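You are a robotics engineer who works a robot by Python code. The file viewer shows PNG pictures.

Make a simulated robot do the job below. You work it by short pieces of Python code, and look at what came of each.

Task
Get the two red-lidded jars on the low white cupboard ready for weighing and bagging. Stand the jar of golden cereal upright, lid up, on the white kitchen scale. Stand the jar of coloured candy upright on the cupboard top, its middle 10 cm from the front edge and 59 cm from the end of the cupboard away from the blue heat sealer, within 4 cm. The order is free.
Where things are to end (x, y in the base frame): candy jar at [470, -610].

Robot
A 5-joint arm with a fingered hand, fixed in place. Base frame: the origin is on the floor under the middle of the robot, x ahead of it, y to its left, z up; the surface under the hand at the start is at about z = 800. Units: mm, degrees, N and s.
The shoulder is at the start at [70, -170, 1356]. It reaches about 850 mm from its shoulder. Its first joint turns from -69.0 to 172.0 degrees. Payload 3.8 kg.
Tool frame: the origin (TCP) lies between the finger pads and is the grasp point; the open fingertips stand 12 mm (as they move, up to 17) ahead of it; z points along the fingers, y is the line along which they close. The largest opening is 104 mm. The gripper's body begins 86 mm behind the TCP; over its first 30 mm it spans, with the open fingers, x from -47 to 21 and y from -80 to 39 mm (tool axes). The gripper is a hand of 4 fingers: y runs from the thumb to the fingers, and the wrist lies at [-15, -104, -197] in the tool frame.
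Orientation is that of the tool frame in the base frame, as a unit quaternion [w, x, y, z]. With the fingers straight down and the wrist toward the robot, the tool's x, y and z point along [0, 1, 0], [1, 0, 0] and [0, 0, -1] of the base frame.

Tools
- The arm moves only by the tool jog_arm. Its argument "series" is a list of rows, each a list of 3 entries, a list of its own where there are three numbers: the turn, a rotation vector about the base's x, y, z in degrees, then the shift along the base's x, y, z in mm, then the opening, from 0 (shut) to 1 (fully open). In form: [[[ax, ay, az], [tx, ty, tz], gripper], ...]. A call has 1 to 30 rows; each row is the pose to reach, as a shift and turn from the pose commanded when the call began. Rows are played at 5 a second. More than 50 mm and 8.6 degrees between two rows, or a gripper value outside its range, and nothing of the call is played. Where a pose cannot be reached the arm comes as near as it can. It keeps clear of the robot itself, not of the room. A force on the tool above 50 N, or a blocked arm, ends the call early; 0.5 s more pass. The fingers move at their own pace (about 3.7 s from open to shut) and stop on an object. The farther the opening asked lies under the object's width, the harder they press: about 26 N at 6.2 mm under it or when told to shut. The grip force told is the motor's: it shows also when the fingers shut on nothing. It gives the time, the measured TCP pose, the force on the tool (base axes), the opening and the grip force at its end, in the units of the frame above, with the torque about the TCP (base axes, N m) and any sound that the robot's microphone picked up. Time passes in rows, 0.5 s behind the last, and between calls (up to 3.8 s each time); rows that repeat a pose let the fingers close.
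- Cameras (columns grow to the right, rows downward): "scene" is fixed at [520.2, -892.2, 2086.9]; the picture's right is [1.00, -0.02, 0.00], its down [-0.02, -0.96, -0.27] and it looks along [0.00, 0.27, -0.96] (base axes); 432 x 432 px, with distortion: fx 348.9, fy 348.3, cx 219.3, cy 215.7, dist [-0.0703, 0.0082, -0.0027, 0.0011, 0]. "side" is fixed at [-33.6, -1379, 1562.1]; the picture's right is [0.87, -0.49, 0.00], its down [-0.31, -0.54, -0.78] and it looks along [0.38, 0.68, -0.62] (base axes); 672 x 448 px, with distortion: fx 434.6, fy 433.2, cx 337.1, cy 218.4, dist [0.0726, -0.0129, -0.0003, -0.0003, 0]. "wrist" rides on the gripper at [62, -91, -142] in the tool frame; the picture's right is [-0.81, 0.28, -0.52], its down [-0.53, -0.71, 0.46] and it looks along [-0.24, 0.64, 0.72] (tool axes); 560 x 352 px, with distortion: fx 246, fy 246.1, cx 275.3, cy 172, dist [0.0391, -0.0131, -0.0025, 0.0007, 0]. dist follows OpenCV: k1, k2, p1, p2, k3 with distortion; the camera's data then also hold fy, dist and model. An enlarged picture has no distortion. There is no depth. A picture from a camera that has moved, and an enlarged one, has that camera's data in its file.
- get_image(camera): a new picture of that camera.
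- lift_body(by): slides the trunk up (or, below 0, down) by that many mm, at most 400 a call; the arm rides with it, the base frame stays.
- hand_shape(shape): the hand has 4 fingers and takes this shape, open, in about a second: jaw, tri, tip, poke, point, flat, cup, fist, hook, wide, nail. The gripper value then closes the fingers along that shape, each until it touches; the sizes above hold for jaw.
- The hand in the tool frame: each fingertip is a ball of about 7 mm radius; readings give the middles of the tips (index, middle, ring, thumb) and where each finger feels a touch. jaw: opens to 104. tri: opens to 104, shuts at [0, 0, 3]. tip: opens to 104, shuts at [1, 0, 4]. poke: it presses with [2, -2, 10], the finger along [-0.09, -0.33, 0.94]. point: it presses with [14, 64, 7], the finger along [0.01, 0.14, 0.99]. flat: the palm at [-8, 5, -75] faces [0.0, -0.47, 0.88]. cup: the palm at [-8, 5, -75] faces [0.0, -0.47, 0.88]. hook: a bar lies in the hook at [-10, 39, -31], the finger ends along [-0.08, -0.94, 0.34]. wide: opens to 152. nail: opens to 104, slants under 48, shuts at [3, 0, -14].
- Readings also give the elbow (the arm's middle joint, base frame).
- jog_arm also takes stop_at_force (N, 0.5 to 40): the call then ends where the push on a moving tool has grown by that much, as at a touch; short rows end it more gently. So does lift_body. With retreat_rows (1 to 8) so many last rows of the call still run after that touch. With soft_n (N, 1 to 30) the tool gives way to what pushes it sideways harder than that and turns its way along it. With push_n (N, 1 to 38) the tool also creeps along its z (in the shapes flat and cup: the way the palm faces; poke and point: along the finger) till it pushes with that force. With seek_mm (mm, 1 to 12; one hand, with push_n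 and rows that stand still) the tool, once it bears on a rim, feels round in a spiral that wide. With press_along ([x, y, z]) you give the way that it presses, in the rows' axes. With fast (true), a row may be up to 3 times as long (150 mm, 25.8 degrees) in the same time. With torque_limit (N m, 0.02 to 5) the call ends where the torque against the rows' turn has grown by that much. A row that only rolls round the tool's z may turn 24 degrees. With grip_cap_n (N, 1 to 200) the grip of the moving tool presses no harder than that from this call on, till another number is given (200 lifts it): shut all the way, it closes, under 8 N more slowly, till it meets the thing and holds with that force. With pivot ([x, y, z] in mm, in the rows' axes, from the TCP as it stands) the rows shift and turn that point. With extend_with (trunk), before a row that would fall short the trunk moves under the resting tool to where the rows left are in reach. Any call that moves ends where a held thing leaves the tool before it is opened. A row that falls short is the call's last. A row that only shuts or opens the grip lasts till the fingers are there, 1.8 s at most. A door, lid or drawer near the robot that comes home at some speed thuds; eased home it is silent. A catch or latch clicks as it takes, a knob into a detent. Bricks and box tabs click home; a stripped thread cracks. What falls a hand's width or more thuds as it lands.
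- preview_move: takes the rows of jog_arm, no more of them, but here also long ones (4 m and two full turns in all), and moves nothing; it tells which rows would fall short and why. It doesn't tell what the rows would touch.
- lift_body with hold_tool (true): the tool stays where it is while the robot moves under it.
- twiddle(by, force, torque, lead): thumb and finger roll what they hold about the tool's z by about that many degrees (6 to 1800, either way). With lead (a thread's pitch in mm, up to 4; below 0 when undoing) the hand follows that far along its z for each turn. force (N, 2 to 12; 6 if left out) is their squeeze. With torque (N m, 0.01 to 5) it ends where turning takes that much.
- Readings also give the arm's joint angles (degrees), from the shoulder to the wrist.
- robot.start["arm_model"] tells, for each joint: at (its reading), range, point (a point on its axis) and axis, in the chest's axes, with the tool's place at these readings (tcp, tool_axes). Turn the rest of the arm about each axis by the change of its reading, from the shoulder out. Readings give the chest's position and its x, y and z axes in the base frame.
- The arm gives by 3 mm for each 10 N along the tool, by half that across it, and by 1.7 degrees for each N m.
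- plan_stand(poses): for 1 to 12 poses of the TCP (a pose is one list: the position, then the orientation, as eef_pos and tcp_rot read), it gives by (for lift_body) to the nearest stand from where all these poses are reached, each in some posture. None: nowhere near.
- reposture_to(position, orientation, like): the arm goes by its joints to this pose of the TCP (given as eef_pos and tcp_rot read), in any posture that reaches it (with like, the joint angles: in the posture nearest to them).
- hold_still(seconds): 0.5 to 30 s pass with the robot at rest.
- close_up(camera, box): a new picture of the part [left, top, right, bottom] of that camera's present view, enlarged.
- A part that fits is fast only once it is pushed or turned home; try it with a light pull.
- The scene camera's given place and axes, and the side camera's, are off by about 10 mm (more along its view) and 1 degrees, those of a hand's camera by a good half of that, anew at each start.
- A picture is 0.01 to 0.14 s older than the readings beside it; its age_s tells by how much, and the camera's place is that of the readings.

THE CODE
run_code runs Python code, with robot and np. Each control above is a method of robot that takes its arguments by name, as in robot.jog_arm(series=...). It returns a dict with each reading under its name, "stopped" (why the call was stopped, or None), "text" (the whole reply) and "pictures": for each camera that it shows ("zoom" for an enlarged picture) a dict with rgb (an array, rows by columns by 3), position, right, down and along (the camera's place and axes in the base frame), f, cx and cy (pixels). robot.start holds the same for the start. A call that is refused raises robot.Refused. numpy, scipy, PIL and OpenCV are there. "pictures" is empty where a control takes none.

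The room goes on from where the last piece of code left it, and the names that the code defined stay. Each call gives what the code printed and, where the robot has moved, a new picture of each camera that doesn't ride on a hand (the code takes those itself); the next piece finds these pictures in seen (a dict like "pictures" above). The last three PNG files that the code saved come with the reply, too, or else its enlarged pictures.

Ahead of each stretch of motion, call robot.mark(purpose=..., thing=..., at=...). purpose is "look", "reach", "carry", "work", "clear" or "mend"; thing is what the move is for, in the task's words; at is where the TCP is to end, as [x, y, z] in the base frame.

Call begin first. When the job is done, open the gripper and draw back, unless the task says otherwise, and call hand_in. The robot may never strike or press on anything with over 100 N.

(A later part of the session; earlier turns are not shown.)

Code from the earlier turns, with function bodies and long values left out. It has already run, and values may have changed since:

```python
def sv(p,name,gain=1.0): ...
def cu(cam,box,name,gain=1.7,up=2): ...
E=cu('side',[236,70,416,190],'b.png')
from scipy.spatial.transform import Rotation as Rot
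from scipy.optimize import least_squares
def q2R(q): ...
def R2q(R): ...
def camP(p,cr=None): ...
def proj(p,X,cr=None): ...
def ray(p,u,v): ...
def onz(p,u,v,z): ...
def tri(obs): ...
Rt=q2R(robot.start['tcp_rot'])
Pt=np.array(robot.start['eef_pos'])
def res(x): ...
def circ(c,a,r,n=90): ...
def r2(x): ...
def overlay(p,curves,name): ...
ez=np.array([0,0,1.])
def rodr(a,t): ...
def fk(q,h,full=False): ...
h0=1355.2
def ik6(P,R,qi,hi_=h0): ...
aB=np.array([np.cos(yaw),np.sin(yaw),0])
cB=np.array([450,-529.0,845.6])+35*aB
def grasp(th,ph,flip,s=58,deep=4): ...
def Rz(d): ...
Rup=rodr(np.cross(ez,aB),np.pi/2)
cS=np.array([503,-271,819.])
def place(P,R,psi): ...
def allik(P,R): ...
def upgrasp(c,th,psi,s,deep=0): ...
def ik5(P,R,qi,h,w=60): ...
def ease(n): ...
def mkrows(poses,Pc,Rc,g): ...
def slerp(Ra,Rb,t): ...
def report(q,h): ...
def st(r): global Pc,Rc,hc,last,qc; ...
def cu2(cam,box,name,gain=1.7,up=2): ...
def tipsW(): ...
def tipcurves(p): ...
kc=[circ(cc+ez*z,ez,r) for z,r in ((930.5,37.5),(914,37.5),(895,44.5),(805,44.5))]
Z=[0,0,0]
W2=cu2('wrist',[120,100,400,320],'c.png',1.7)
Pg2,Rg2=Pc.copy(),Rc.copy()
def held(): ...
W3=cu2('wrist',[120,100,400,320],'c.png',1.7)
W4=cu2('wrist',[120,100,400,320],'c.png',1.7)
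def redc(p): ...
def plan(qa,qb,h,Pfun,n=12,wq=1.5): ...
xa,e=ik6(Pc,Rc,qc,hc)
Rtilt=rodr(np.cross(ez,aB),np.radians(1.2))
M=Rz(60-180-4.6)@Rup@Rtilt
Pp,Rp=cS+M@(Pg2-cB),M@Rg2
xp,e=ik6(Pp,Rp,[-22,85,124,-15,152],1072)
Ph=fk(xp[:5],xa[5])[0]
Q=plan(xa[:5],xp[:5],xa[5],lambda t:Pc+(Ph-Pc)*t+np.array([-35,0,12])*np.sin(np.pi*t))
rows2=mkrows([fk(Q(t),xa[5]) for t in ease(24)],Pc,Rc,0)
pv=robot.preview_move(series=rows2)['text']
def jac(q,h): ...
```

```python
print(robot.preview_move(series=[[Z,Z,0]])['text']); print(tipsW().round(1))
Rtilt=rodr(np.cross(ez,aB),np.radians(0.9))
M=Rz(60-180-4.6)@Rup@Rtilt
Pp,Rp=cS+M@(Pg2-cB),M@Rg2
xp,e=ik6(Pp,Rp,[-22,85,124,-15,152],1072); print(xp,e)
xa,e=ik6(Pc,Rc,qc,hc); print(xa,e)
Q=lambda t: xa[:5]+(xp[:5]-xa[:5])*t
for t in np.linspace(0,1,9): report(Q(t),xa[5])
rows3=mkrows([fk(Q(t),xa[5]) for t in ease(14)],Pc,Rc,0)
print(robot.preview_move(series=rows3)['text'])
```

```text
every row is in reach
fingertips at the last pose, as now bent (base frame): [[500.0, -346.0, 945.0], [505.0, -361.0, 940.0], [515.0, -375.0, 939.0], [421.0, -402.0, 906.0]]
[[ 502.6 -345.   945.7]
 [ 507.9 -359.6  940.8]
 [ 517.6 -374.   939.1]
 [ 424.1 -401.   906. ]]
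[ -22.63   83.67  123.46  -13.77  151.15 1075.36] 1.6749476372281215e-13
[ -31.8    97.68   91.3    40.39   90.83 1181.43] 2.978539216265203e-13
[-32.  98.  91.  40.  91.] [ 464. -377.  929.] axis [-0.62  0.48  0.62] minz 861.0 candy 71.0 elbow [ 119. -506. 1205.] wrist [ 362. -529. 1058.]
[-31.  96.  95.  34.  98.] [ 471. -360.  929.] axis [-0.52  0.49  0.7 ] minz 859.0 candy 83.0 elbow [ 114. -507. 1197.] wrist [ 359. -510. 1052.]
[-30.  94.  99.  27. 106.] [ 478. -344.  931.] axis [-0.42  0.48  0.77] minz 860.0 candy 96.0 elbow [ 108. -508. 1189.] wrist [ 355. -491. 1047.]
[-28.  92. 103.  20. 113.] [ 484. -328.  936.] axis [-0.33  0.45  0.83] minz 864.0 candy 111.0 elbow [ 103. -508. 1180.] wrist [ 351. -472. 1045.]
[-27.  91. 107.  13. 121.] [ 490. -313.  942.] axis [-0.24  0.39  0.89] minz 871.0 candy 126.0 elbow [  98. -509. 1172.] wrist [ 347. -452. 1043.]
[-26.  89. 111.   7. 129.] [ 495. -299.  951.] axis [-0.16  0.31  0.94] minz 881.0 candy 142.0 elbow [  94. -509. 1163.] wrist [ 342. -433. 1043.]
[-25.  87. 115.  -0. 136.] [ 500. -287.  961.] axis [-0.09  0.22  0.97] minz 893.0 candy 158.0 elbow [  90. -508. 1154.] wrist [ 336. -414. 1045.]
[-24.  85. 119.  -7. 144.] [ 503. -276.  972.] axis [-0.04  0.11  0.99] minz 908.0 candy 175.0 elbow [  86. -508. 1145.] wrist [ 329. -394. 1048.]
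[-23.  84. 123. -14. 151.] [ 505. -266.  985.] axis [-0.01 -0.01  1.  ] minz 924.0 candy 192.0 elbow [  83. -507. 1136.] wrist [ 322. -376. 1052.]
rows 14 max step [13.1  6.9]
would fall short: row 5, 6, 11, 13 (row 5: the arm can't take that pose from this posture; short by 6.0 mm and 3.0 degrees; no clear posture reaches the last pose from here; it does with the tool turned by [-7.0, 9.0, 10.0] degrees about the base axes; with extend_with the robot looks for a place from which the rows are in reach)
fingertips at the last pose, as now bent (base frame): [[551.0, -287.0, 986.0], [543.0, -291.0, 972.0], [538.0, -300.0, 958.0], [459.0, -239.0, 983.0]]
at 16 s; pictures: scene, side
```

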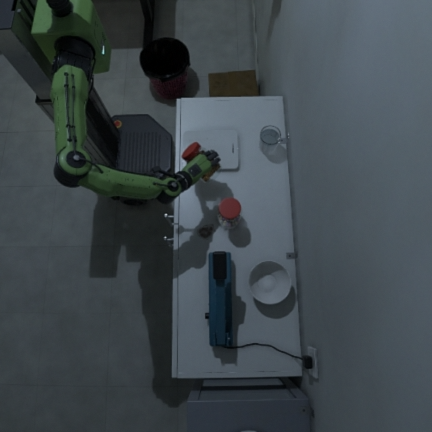

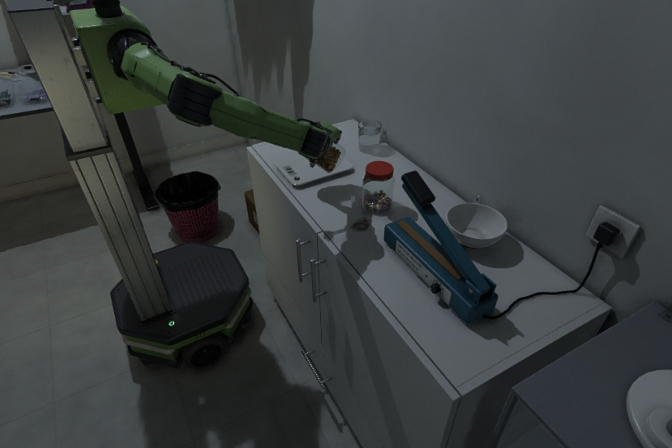

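```python
KEY='fingertips at the last pose, as now bent (base frame)'
rng=np.random.default_rng(0)
def cmdpose(n=12):
    ft=np.array(last['fingertips']); acc=[]
    for i in range(n):
        t=((np.array([i,i*5,i*7])%n)+.5)/n-.5
        acc.append(np.array(robot.preview_move(series=[[Z,t.tolist(),0]])[KEY])-t)
    Wm=np.mean(acc,0)
    r_,_=Rot.align_vectors(Wm-Wm.mean(0),ft-ft.mean(0)); R=r_.as_matrix(); P=Wm.mean(0)-R@ft.mean(0)
    print('cmd-meas',P-Pc,np.degrees(Rot.from_matrix(R@Rc.T).as_rotvec()),'fit',np.abs(Wm-(P+ft@R.T)).max().round(2))
    return P,R
Pk,Rk=cmdpose()
print(ik6(Pk,Rk,qc,hc))
for dh in (-20,-15,-10,-5,0,5,10,15,20):
    rows3=mkrows([fk(Q(t),xa[5]+dh) for t in ease(14)],Pk,Rk,0)
    print(dh,robot.preview_move(series=rows3)['text'][:150].split('\n')[0])
```

```text
cmd-meas [-2.67 -1.16 -0.48] [0.07 0.1  0.01] fit 0.4
(array([ -32.24,   97.24,   91.1 ,   40.59,   90.32, 1185.33]), np.float64(4.2368309083684935e-13))
rows 14 max step [21.   6.9]
-20 would fall short: row 1, 2, 3, 4, 5, 6, 7, 8, 9, 10, 11, 12, 13, 14 (row 1: the arm can't take that pose from this posture; short by 18.0 mm and 2.0 d
rows 14 max step [16.4  6.9]
-15 would fall short: row 1, 2, 3, 4, 5, 6, 7, 8, 9, 10, 11, 12, 13, 14 (row 1: the arm can't take that pose from this posture; short by 14.0 mm and 2.0 d
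rows 14 max step [13.1  6.9]
-10 would fall short: row 1, 2, 3, 4, 5, 6, 7, 8, 9, 10, 11, 12, 13, 14 (row 1: the arm can't take that pose from this posture; short by 9.0 mm and 2.0 de
rows 14 max step [13.1  6.9]
-5 would fall short: row 1, 3, 9 (row 1: the arm can't take that pose from this posture; short by 5.0 mm and 1.0 degrees; no clear posture reaches the la
rows 14 max step [13.1  6.9]
0 every row is in reach
rows 14 max step [13.1  6.9]
5 would fall short: row 5, 6 (row 5: the arm can't take that pose from this posture; short by 6.0 mm and 3.0 degrees; another posture of the arm reaches
rows 14 max step [13.1  6.9]
10 would fall short: row 1, 2, 3, 4, 5, 6, 7, 8, 10, 11, 12, 13, 14 (row 1: the arm can't take that pose from this posture; short by 7.0 mm and 1.0 degre
rows 14 max step [17.   6.9]
15 would fall short: row 1, 2, 3, 4, 5, 6, 7, 8, 9, 10, 11, 12, 13, 14 (row 1: the arm can't take that pose from this posture; short by 9.0 mm and 1.0 de
rows 14 max step [21.6  6.9]
20 would fall short: row 1, 2, 3, 4, 5, 6, 7, 8, 9, 10, 11, 12, 13, 14 (row 1: the arm can't take that pose from this posture; short by 18.0 mm and 2.0 d
at 16 s; pictures: scene, side
```

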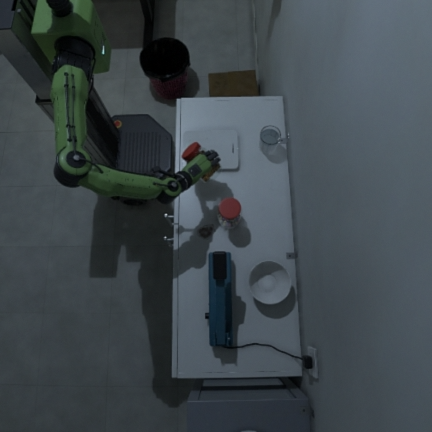

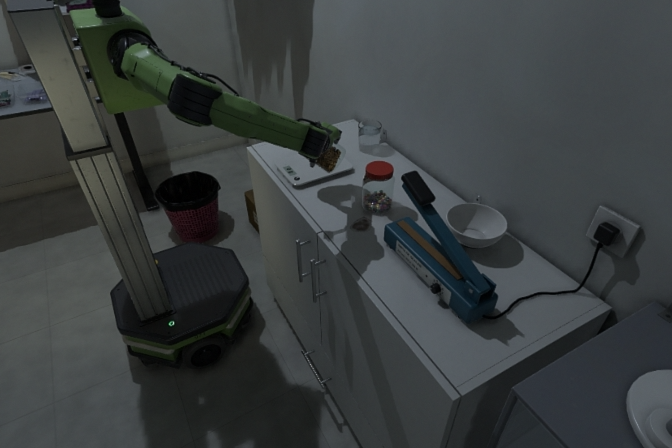

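```python
rows3=mkrows([fk(Q(t),hc) for t in ease(14)],Pk,Rk,0)
pv=robot.preview_move(series=rows3)['text']; print(pv)
if pv.startswith('every row'):
    robot.mark(purpose='carry',thing='jar of golden cereal',at=Pp.round().tolist())
    st(robot.jog_arm(series=rows3))
    print('off',Pc-Pp,np.degrees(Rot.from_matrix(Rc@Rp.T).as_rotvec()))
    cb=cS+(Pc-Pp); up=[circ(cb+ez*s_,ez,r_) for s_,r_ in ((3,44.5),(93,44.5),(113,38),(129,38))]
    W5=cu2('wrist',[120,100,400,320],'c.png',1.7); print(redc(W5)); overlay(W5,up+tipcurves(W5),'c.png')
    S1=cu2('side',[262,68,382,188],'b.png',1.9); overlay(S1,up,'b.png')
    A1=cu2('scene',[170,90,260,180],'a.png',1.5); overlay(A1,up,'a.png')
```

```text
rows 14 max step [13.1  6.9]
every row is in reach
fingertips at the last pose, as now bent (base frame): [[554.0, -286.0, 986.0], [545.0, -290.0, 972.0], [540.0, -299.0, 959.0], [461.0, -238.0, 983.0]]
clock: 19.2
eef_pos: [505.2, -266.0, 984.1]
tcp_rot: [-0.271, 0.727, 0.422, 0.469]
contact_force: [-0.4, -0.3, -1.5]
wrist_torque: [0.01, -0.05, 0.0]
finger_gap: 91.3
gripper_force: 26.2
shape: jaw
fingertips: [[5.4, 52.7, 4.6], [-11.4, 45.8, 5.0], [-27.8, 46.6, 0.8], [0.4, -54.5, 2.7]]
touch: [[7.9, 42.7, -19.4], [-11.0, 41.1, 5.8], [-28.5, 41.5, 0.6], [2.3, -45.3, -18.1]]
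joint angles: [-22.7, 83.7, 0.0, 123.5, 0.0, -14.0, 150.8]
elbow: [83.9, -506.0, 1137.2]
joints allow a turn about the tool's z of: [10.0, 0.0]
trunk travel left (down, up): [-633.0, 307.0]
chest position: [-0.5, 0.0, 1182.8]
chest axes: [[1.0, 0.0, 0.0], [0.0, 1.0, 0.0003], [0.0, -0.0003, 1.0]]
model err [-0.33 -0.41  0.91] [-0.12  0.03  0.05]
off [  0.25  -0.07 105.66] [-0.29 -0.05 -0.1 ]
(np.float64(477.9457198079681), np.float64(198.42455265290855), np.int64(80195))
at 19 s; pictures: scene, side, c.png, b.png, a.png
```

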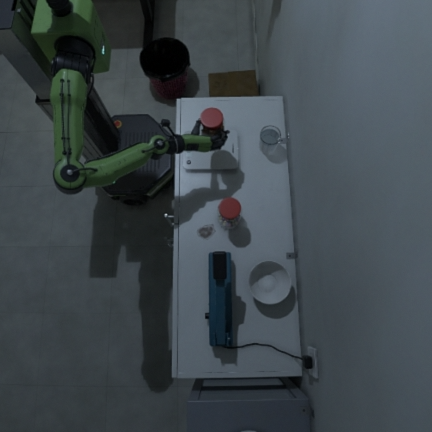

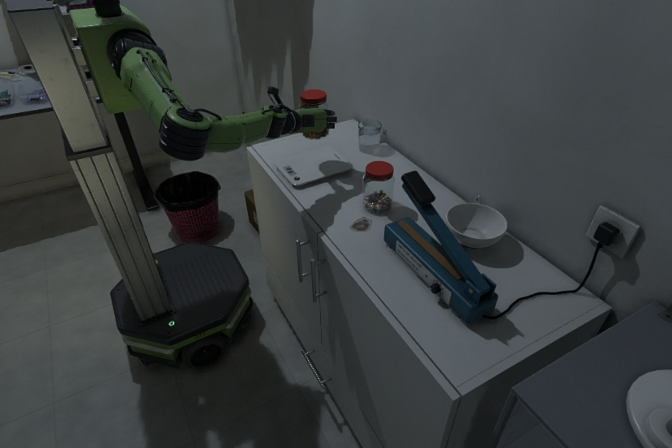

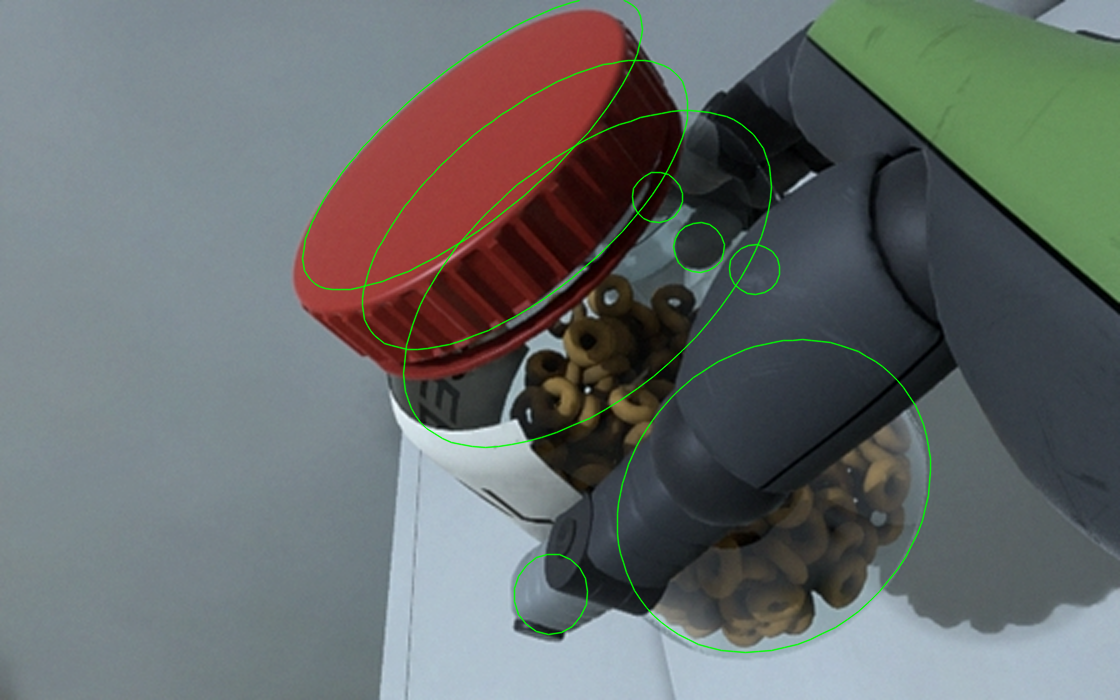

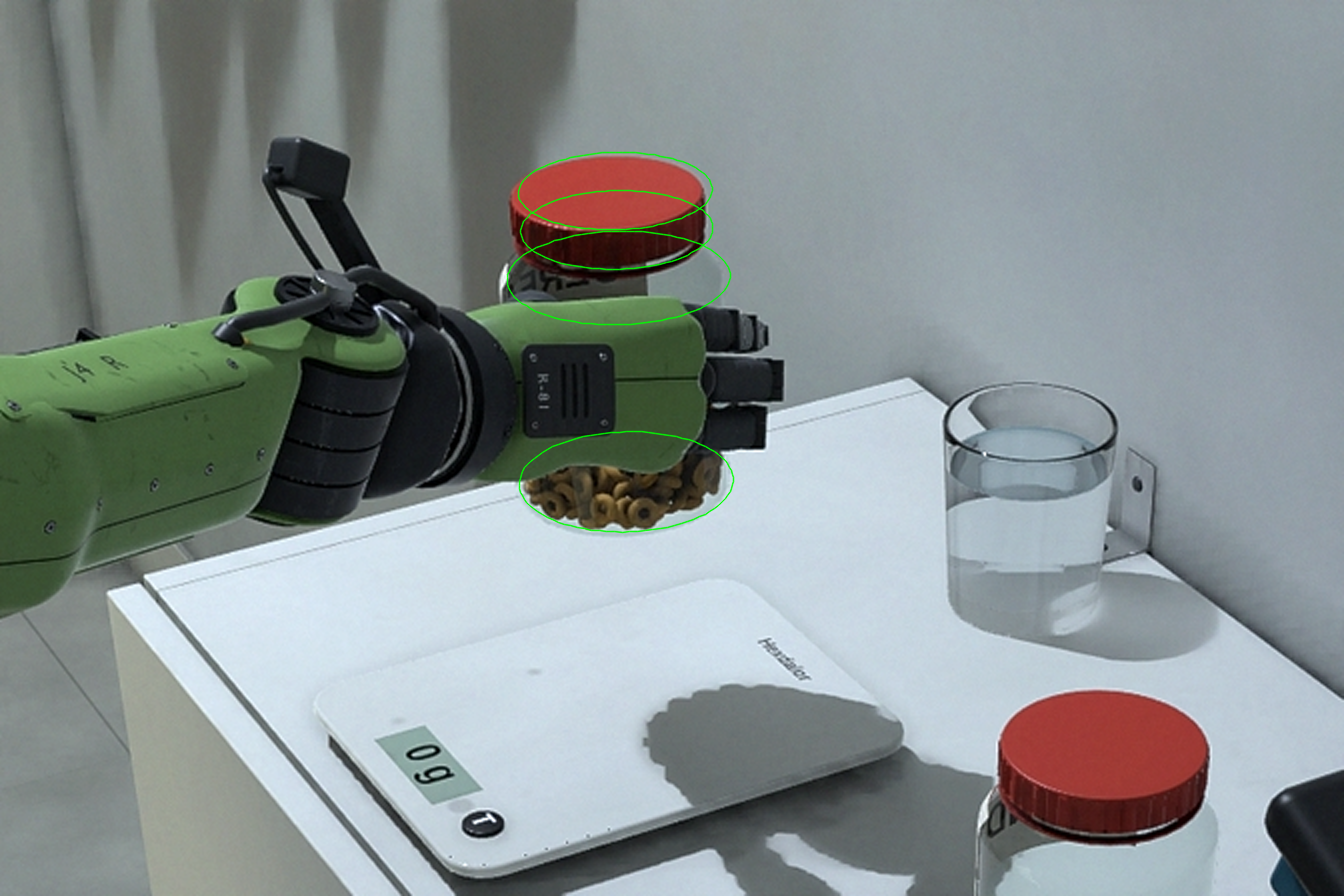

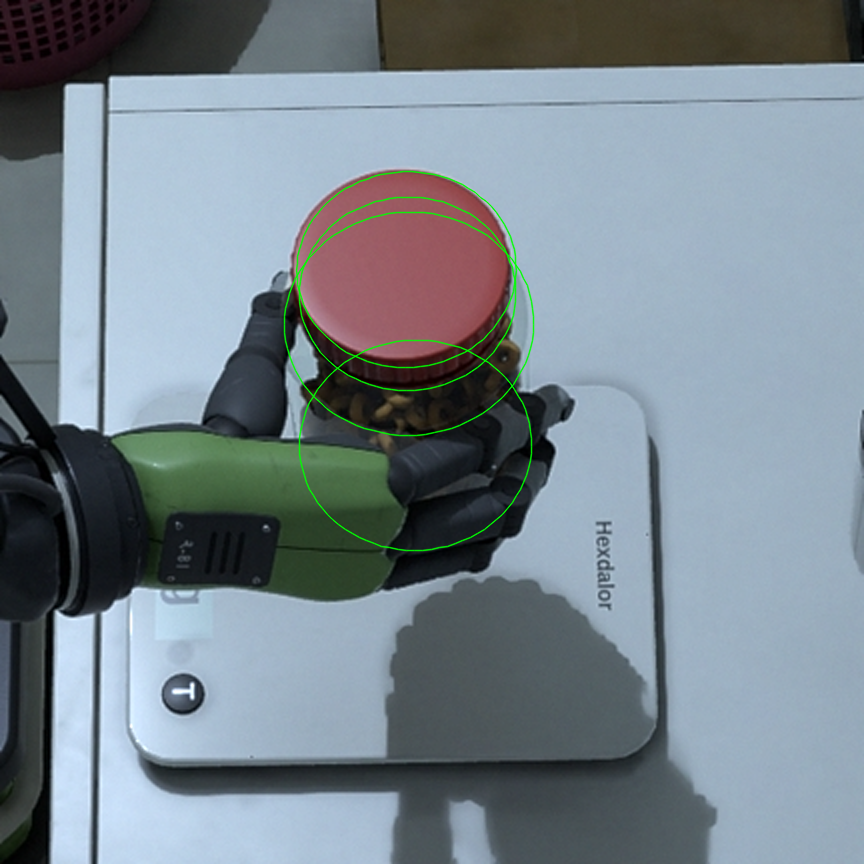

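```python
st(robot.lift_body(by=-94))
st(robot.lift_body(by=float(Pp[2]+0.3-Pc[2]),stop_at_force=3))
print('off',Pc-Pp)
cb=cS+(Pc-Pp); up=[circ(cb+ez*s_,ez,r_) for s_,r_ in ((3,44.5),(129,38))]
W5=cu2('wrist',[120,100,400,320],'c.png',1.7); print(redc(W5))
S1=cu2('side',[262,98,382,198],'b.png',1.9)
A1=cu2('scene',[170,100,260,190],'a.png',1.5)
```

```text
clock: 21.1
eef_pos: [504.8, -266.5, 890.8]
tcp_rot: [-0.273, 0.726, 0.422, 0.469]
contact_force: [0.1, 0.0, -0.9]
wrist_torque: [-0.01, 0.0, -0.02]
finger_gap: 91.3
gripper_force: 25.8
shape: jaw
fingertips: [[5.4, 52.7, 4.6], [-11.4, 45.8, 5.0], [-27.8, 46.6, 0.8], [0.4, -54.5, 2.7]]
touch: [[8.2, 41.8, -19.2], [-10.7, 41.9, 5.2], [-28.5, 41.6, 1.3], [1.5, -45.7, -18.4]]
joint angles: [-22.6, 83.9, 0.0, 123.3, 0.0, -13.6, 151.3]
elbow: [84.6, -508.2, 1043.7]
trunk travel left (down, up): [-539.0, 401.0]
chest position: [-0.3, -0.2, 1088.0]
chest axes: [[1.0, 0.0, 0.0001], [0.0, 1.0, 0.0001], [-0.0001, -0.0001, 1.0]]
model err [ 0.72 -0.16  0.74] [ 0.01  0.03 -0.01]
clock: 22.6
eef_pos: [505.4, -267.8, 882.0]
tcp_rot: [-0.273, 0.726, 0.421, 0.47]
contact_force: [0.5, 0.2, -0.3]
wrist_torque: [0.0, 0.0, -0.01]
finger_gap: 92.2
gripper_force: 25.8
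shape: jaw
fingertips: [[6.2, 54.3, 3.9], [-11.4, 45.8, 5.0], [-27.8, 46.6, 0.8], [-0.7, -55.0, 2.8]]
touch: [[8.1, 40.7, -20.1], [-11.3, 42.2, 5.4], [-28.2, 42.1, 0.6], [0.7, -44.9, -18.9]]
joint angles: [-22.7, 83.8, 0.0, 123.2, 0.0, -13.5, 151.2]
elbow: [84.5, -504.0, 1035.6]
trunk travel left (down, up): [-530.0, 410.0]
chest position: [-0.4, -0.6, 1078.3]
chest axes: [[1.0, 0.0, 0.0002], [0.0, 1.0, 0.0002], [-0.0002, -0.0002, 1.0]]
stopped: the force on the tool changed by as much as was asked; the commanded pose is now the measured one
model err [-0.12  0.72 -1.27] [-0.09  0.15  0.1 ]
off [ 0.45 -1.87  3.56]
(np.float64(487.0421034262114), np.float64(199.63979989529406), np.int64(85955))
at 23 s; pictures: scene, side, c.png, b.png, a.png
```

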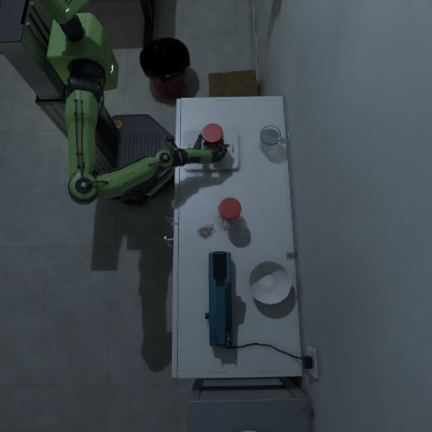

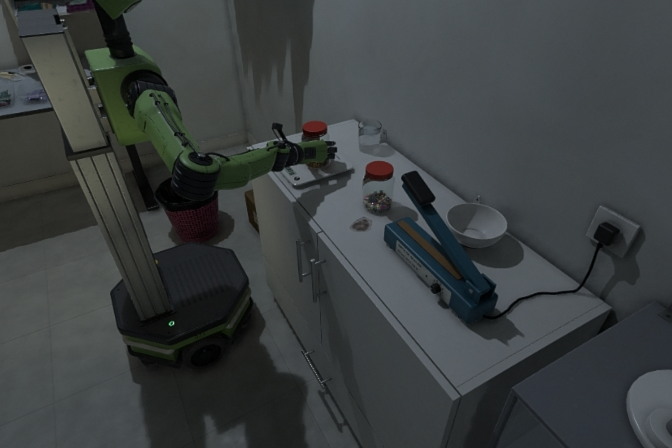

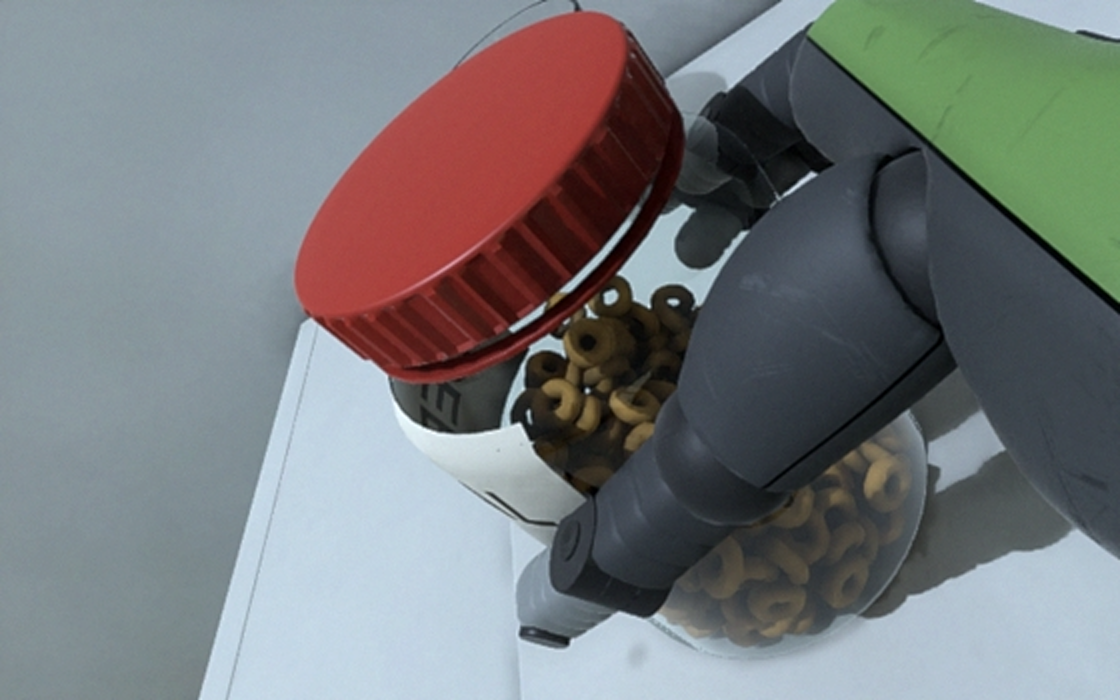

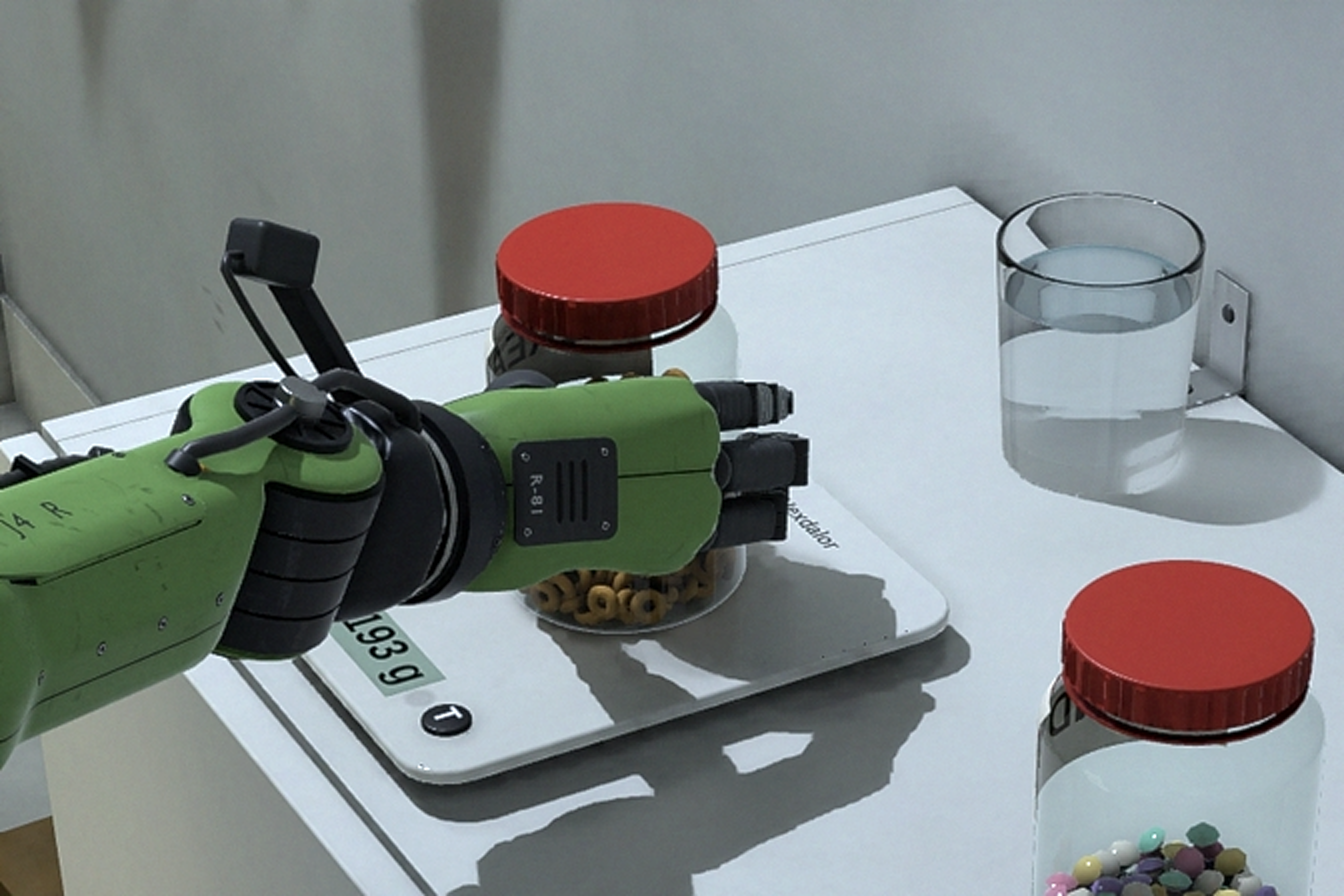

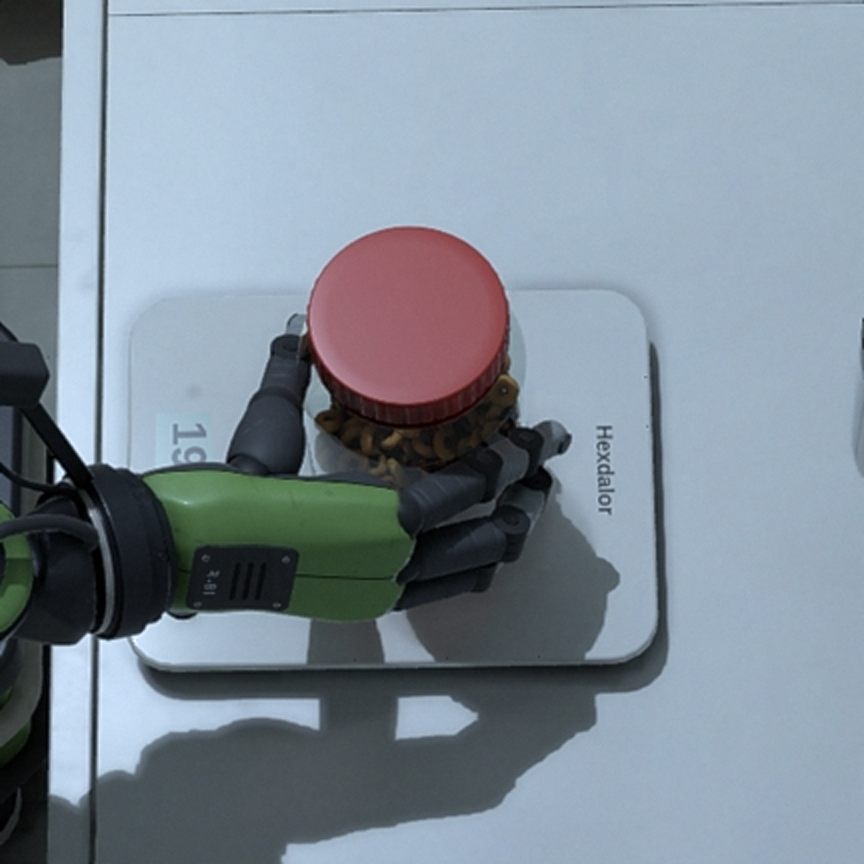

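```python
def topgrasp(c,psi,th=90,z=924.):
    zt=np.array([np.cos(np.radians(psi))*np.cos(np.radians(th)),np.sin(np.radians(psi))*np.cos(np.radians(th)),-np.sin(np.radians(th))])
    y=np.array([np.sin(np.radians(psi)),-np.cos(np.radians(psi)),0]); R=np.c_[np.cross(y,zt),y,zt]
    return np.array([c[0],c[1],z])-R@np.array([-5,0,0]),R
for th in (84,90):
  for psi in (70,80,90,100,105,110,120,130):
    a=ik6(*topgrasp([558.5,-546],psi,th),[-53,125,69,21,125],1150); b=ik6(*topgrasp([470,-610],psi,th),[-53,110,67,23,110],1200)
    print(th,psi,a[0].round(0),round(a[1],1),b[0].round(0),round(b[1],1))
back=-np.array([Rc[0,2],Rc[1,2],0]); back/=np.linalg.norm(back)
for d in (0,10,20,40,60,80):
    x,e=ik6(Pc+back*d,Rc,qc,hc); print(d,x.round(1),'dz',round(hc-x[5],1))
# index finger joints from the start pictures
for nm,(u,v) in dict(dip=(474,221),pip=(449,165)).items():
    o,d=ray(E,u,v); X=o+d*(Pt[1]+9-o[1])/d[1]; print(nm,(X-Pt)@Rt)
```

```text
84 70 [ -59.  126.   72.    9.  146. 1226.] 0.0 [ -56.  110.   71.   12.  130. 1269.] 0.0
84 80 [ -53.  124.   69.   20.  136. 1190.] 0.0 [ -53.  109.   67.   22.  121. 1248.] 0.0
84 90 [ -50.  124.   64.   32.  128. 1149.] 0.0 [ -51.  109.   62.   33.  113. 1222.] 0.0
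84 100 [ -46.  125.   56.   47.  122. 1088.] 0.0 [ -50.  111.   56.   46.  107. 1187.] 0.0
84 105 [ -44.  128.   47.   60.  121. 1021.] 0.0 [ -49.  112.   52.   53.  104. 1165.] 0.0
84 110 [-43. 130.  44.  66. 118. 995.] 6.5 [ -48.  114.   48.   60.  102. 1135.] 0.0
84 120 [ -43.  130.   45.   68.  110. 1000.] 20.3 [ -46.  119.   34.   81.  100. 1033.] 3.3
84 130 [ -43.  130.   45.   71.  102. 1006.] 33.0 [ -47.  120.   33.   84.   92. 1038.] 15.3
90 70 [ -65.  130.   72.    3.  147. 1259.] 0.0 [ -60.  113.   73.    4.  130. 1286.] 0.0
90 80 [ -58.  126.   71.   11.  135. 1221.] 0.0 [ -56.  110.   71.   13.  119. 1267.] 0.0
90 90 [ -53.  125.   69.   21.  125. 1186.] 0.0 [ -53.  110.   67.   23.  110. 1247.] 0.0
90 100 [ -49.  124.   64.   33.  117. 1146.] 0.0 [ -51.  110.   62.   34.  102. 1223.] 0.0
90 105 [ -48.  125.   61.   40.  113. 1120.] 0.0 [ -51.  110.   59.   40.   99. 1208.] 0.0
90 110 [ -46.  126.   56.   49.  111. 1086.] 0.0 [ -50.  111.   56.   46.   96. 1190.] 0.0
90 120 [-43. 130.  45.  66. 107. 996.] 6.5 [ -49.  114.   49.   60.   90. 1142.] 0.0
90 130 [ -43.  130.   45.   69.   99. 1002.] 19.5 [ -46.  120.   34.   82.   89. 1035.] 1.8
0 [ -22.7   83.4  123.   -13.4  150.9 1080.5] dz -2.2
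10 [ -24.1   79.5  120.6  -10.7  146.8 1103.4] dz -25.1
20 [ -25.2   76.3  118.1   -8.   143.4 1123.8] dz -45.5
40 [ -27.1   71.6  113.    -2.4  138.4 1158.3] dz -80.0
60 [ -28.4   68.4  108.     3.1  134.9 1186. ] dz -107.7
80 [ -29.3   66.2  103.2    8.2  132.6 1208.5] dz -130.2
dip [ 9.   55.8  -9.33]
pip [  9.    46.6  -34.28]
at 23 s; pictures: none, as the robot has not moved
```

```python
robot.mark(purpose='clear',thing='jar of golden cereal',at=(Pc+ez*125).round().tolist())
st(robot.hand_shape(shape='wide'))
A1=cu2('scene',[170,100,260,190],'a.png',1.5)
if 'touch' not in last and last['finger_gap']>125:
    st(robot.lift_body(by=125))
S1=cu2('side',[262,78,412,208],'b.png',1.9)
```

```text
clock: 23.5
eef_pos: [504.4, -266.7, 881.0]
tcp_rot: [-0.273, 0.726, 0.421, 0.47]
contact_force: [-0.8, -0.4, 0.4]
wrist_torque: [0.01, 0.02, 0.0]
finger_gap: 146.9
gripper_force: 0.1
shape: wide
fingertips: [[6.0, 80.3, -13.7], [-10.7, 80.6, -11.9], [-28.0, 78.9, -13.3], [0.0, -82.5, -13.0]]
joint angles: [-22.7, 83.7, 0.0, 123.4, 0.0, -13.7, 151.0]
elbow: [84.5, -504.0, 1035.6]
trunk travel left (down, up): [-530.0, 410.0]
chest position: [-0.2, -0.7, 1078.2]
chest axes: [[1.0, 0.0, 0.0], [0.0, 1.0, 0.0003], [0.0, -0.0003, 1.0]]
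model err [ 0.39  0.53 -0.39] [-0.17  0.08  0.13]
clock: 25.3
eef_pos: [504.3, -265.9, 1005.3]
tcp_rot: [-0.273, 0.726, 0.421, 0.47]
contact_force: [-0.8, 0.3, 0.2]
wrist_torque: [-0.01, 0.0, 0.0]
finger_gap: 151.9
gripper_force: 0.1
shape: wide
fingertips: [[5.8, 83.1, -15.8], [-11.2, 83.1, -13.6], [-28.0, 82.4, -17.2], [0.1, -84.3, -14.6]]
joint angles: [-22.7, 83.6, 0.0, 123.3, 0.0, -13.6, 151.0]
elbow: [84.2, -508.0, 1161.2]
trunk travel left (down, up): [-655.0, 285.0]
chest position: [-1.4, 0.8, 1204.4]
chest axes: [[1.0, 0.0, 0.0004], [0.0, 1.0, 0.0], [-0.0004, 0.0, 1.0]]
model err [ 0.61 -0.69  1.22] [-0.08  0.08  0.09]
at 25 s; pictures: scene, side, a.png, b.png
```

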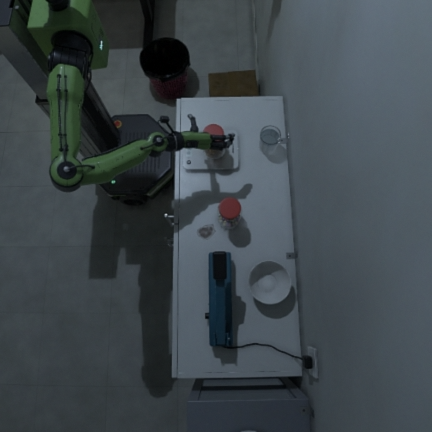

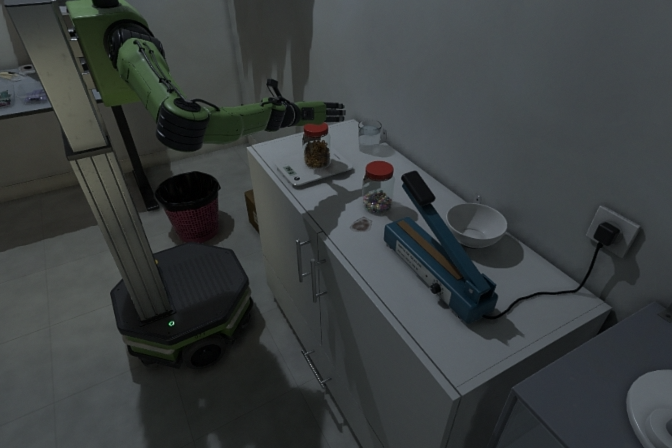

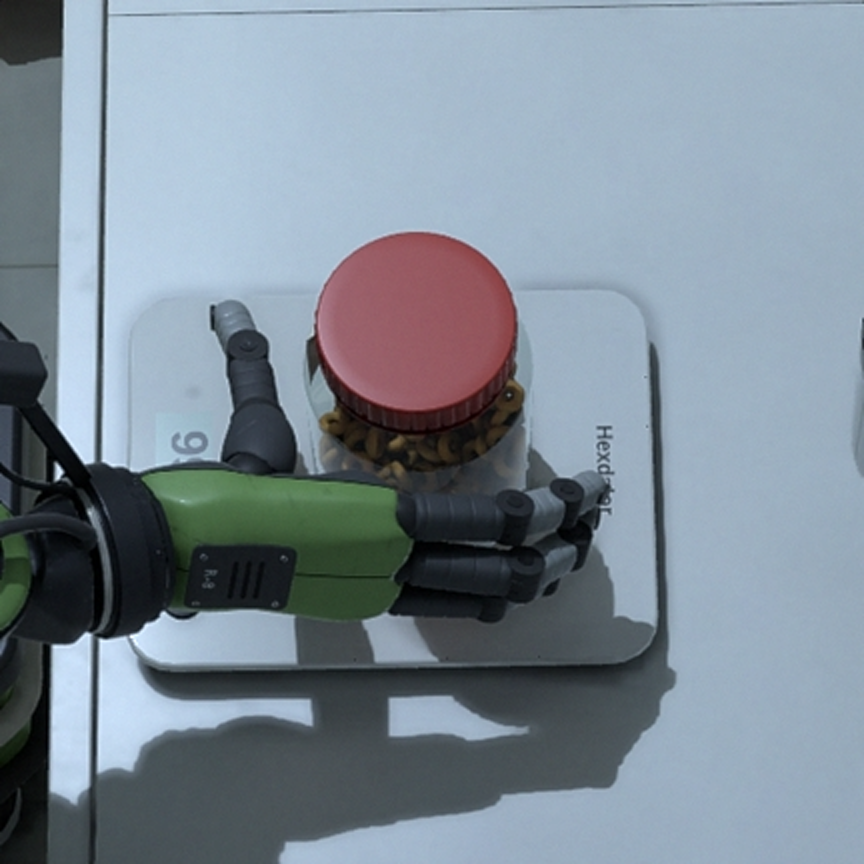

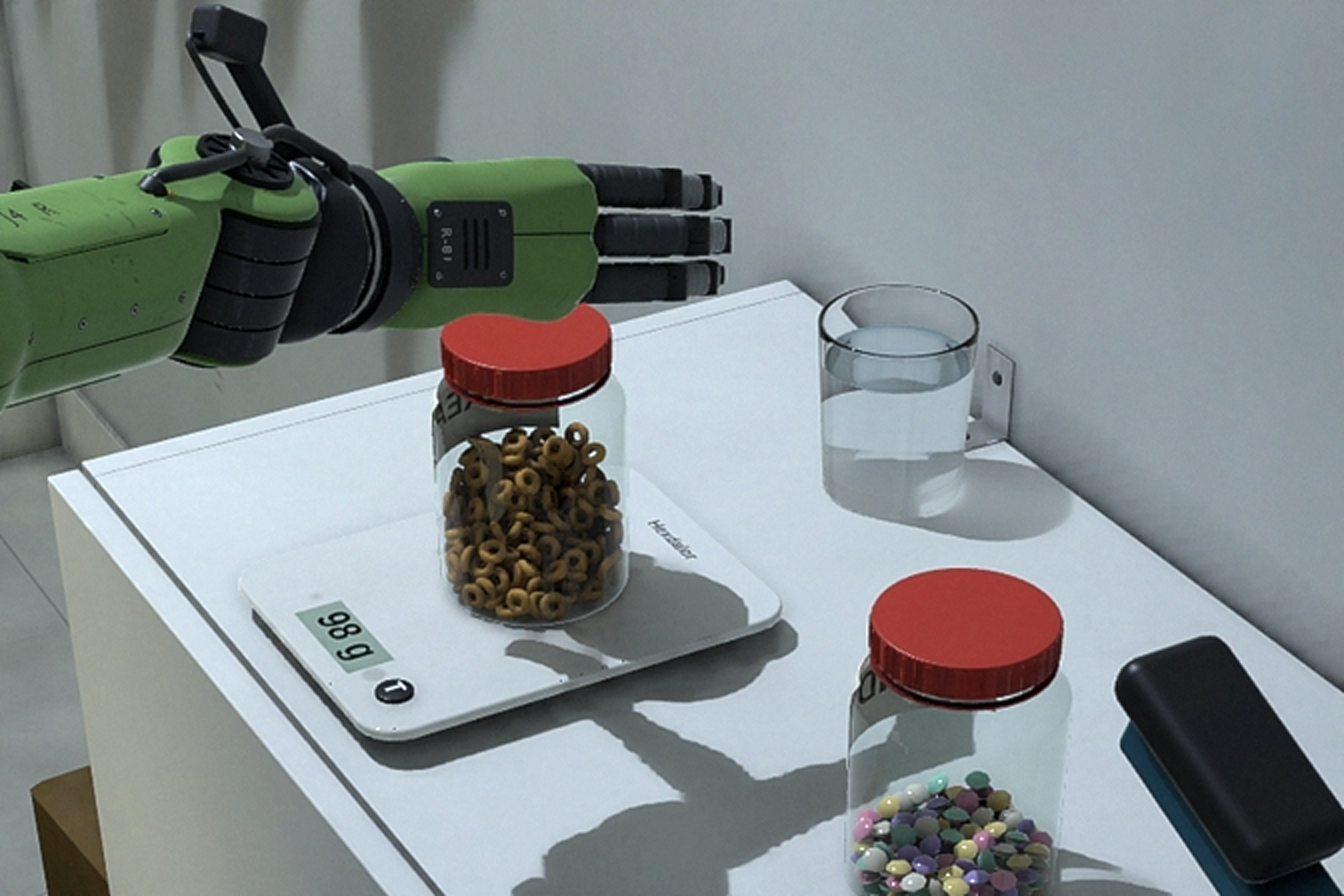

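```python
Pk,Rk=cmdpose()
hn=h0-809+655  # nominal trunk height from the travel reading
xa,e=ik6(Pk,Rk,qc,hc); print(xa,e,hn)
Pq,Rq=topgrasp([558.5,-546],98,90,924.)
xq,e=ik6(Pq,Rq,[-50,124,65,30,118],1150); print(xq,e)
hand=np.array([[6,83,-15],[-28,82,-17],[0,-84,-14],[6,59,4],[-28,60,0],[0,-59,3],[-47,39,-86],[-47,-80,-110],[-40,60,-45]])
def rep2(q,h):
    p,R,ps=fk(q,h,True); Hh=p+hand@R.T
    print(np.round(q),p.round(0),'z',R[:,2].round(2),'lowest',(Hh[:,2].min()-8).round(0),'elbow',ps[2].round(0),'wrist',ps[3].round(0))
hh=1202.5
Pa=fk(qc,hh)[0]; Ph=fk(xq[:5],hh)[0]
Q=plan(qc.copy(),xq[:5],hh,lambda t:Pa+(Ph-Pa)*t+np.array([0,0,8])*np.sin(np.pi*t))
for t in np.linspace(0,1,11): rep2(Q(t),hh)
for dh in (-6,-4,-2,0,2,4,6):
    rows4=mkrows([fk(Q(t),hh+dh) for t in ease(15)],Pk,Rk,.7)
    print(dh,robot.preview_move(series=rows4)['text'][:100].split('\n')[0])
```

```text
cmd-meas [ 0.79 -0.82  0.12] [-0.93  0.71  0.52] fit 0.3
[ -23.02   85.42  123.33  -13.59  151.92 1202.24] 2.4247545552291586e-13 1201.2
[ -49.97  124.34   65.05   30.78  118.08 1154.57] 2.7957097743306326e-13
[-23.  84. 123. -14. 151.] [ 505. -267. 1005.] z [ 0.45  0.79 -0.41] lowest 971.0 elbow [  83. -507. 1156.] wrist [ 322. -377. 1072.]
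[-23.  88. 118.  -8. 148.] [ 514. -292.  999.] z [ 0.41  0.76 -0.5 ] lowest 970.0 elbow [  93. -509. 1181.] wrist [ 337. -402. 1079.]
[-24.  93. 113.  -3. 145.] [ 523. -319.  996.] z [ 0.38  0.71 -0.59] lowest 972.0 elbow [ 104. -508. 1205.] wrist [ 351. -427. 1088.]
[-26.  97. 107.   2. 141.] [ 530. -346.  994.] z [ 0.34  0.66 -0.68] lowest 975.0 elbow [ 115. -506. 1228.] wrist [ 364. -451. 1100.]
[-28. 102. 102.   7. 138.] [ 536. -374.  992.] z [ 0.3   0.59 -0.75] lowest 972.0 elbow [ 128. -502. 1250.] wrist [ 377. -474. 1113.]
[-30. 106.  96.  12. 135.] [ 541. -402.  990.] z [ 0.25  0.51 -0.82] lowest 969.0 elbow [ 143. -496. 1269.] wrist [ 389. -495. 1126.]
[-33. 110.  90.  16. 132.] [ 544. -431.  987.] z [ 0.2   0.42 -0.89] lowest 966.0 elbow [ 159. -488. 1284.] wrist [ 402. -515. 1137.]
[-37. 114.  84.  20. 128.] [ 547. -460.  983.] z [ 0.15  0.32 -0.93] lowest 964.0 elbow [ 176. -480. 1295.] wrist [ 414. -533. 1147.]
[-41. 118.  78.  24. 125.] [ 550. -489.  978.] z [ 0.1   0.22 -0.97] lowest 961.0 elbow [ 195. -470. 1302.] wrist [ 427. -548. 1156.]
[-45. 121.  72.  27. 122.] [ 553. -517.  974.] z [ 0.05  0.11 -0.99] lowest 960.0 elbow [ 215. -460. 1305.] wrist [ 441. -561. 1163.]
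[-50. 124.  65.  31. 118.] [ 558. -541.  972.] z [-0. -0. -1.] lowest 960.0 elbow [ 236. -449. 1303.] wrist [ 457. -570. 1169.]
rows 15 max step [25.7  6.6]
-6 would fall short: row 3, 7, 8, 9, 10, 11, 12, 13, 14, 15 (row 3: the arm can't take that pose from t
rows 15 max step [25.7  6.6]
-4 would fall short: row 3, 8, 9, 10, 11, 12, 13, 14, 15 (row 3: the arm can't take that pose from this
rows 15 max step [25.7  6.6]
-2 would fall short: row 9, 14, 15 (row 9: the arm can't take that pose from this posture; short by 26.
rows 15 max step [25.7  6.6]
0 every row is in reach
rows 15 max step [25.7  6.6]
2 every row is in reach
rows 15 max step [25.7  6.6]
4 would fall short: row 5, 6 (row 5: the arm can't take that pose from this posture; short by 11.0 mm 
rows 15 max step [25.7  6.6]
6 would fall short: row 5, 6 (row 5: the arm can't take that pose from this posture; short by 22.0 mm
at 25 s; pictures: scene, side
```

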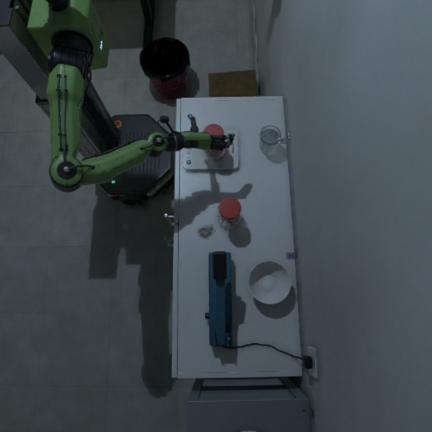

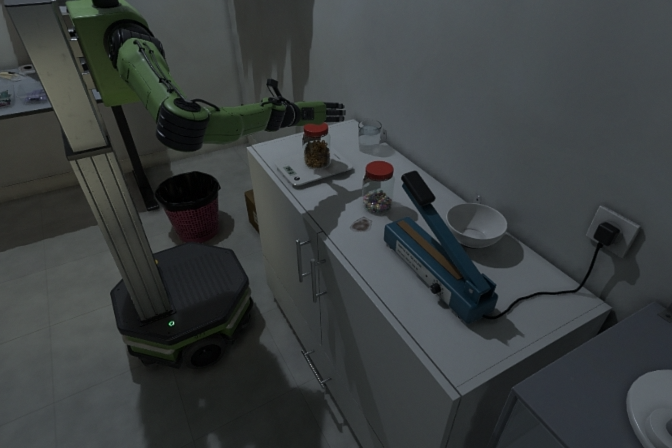

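```python
def scan(Q,hh,ts,Pk,Rk,g):
    import io,contextlib
    ok=[]
    for dh in range(-7,8):
        with contextlib.redirect_stdout(io.StringIO()): rows=mkrows([fk(Q(t),hh+dh) for t in ts],Pk,Rk,g)
        if robot.preview_move(series=rows)['text'].startswith('every row'): ok.append(dh)
    print('ok',ok); return ok
ok=scan(Q,hh,ease(15),Pk,Rc,.7)
if len(ok)>=4:
    robot.mark(purpose='reach',thing='jar of coloured candy',at=Pq.round().tolist())
    st(robot.jog_arm(series=mkrows([fk(Q(t),hh+np.mean(ok)) for t in ease(15)],Pk,Rc,.7)))
    print('off',Pc-Pq,np.degrees(Rot.from_matrix(Rc@Rq.T).as_rotvec()))
    W5=cu2('wrist',[120,100,400,320],'c.png',1.6); overlay(W5,kc+tipcurves(W5),'c.png')
    S1=cu2('side',[310,120,445,220],'b.png',1.9); overlay(S1,kc+tipcurves(S1),'b.png')
```

```text
ok [-3, -2, -1, 0, 1, 2]
rows 15 max step [25.7  6.6]
clock: 28.8
eef_pos: [556.4, -541.6, 970.7]
tcp_rot: [-0.001, 0.657, 0.754, 0.0]
contact_force: [0.3, 0.2, -1.2]
wrist_torque: [0.01, -0.03, -0.01]
finger_gap: 107.4
gripper_force: 0.0
shape: wide
fingertips: [[5.9, 60.2, 1.6], [-11.3, 59.8, 2.7], [-26.6, 61.1, -0.2], [0.1, -60.6, 0.8]]
joint angles: [-50.1, 124.4, 0.0, 65.2, 0.0, 30.6, 118.4]
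elbow: [232.8, -450.7, 1301.2]
joints allow a turn about the tool's z of: [0.0, 0.0]
trunk travel left (down, up): [-655.0, 285.0]
chest position: [-1.1, 0.5, 1202.8]
chest axes: [[1.0, 0.0, 0.0001], [0.0, 1.0, 0.0004], [-0.0001, -0.0004, 1.0]]
model err [1.24 1.42 0.2 ] [ 0.06  0.05 -0.09]
off [-1.4  -0.55 46.7 ] [ 0.08  0.09 -0.13]
at 29 s; pictures: scene, side, c.png, b.png
```

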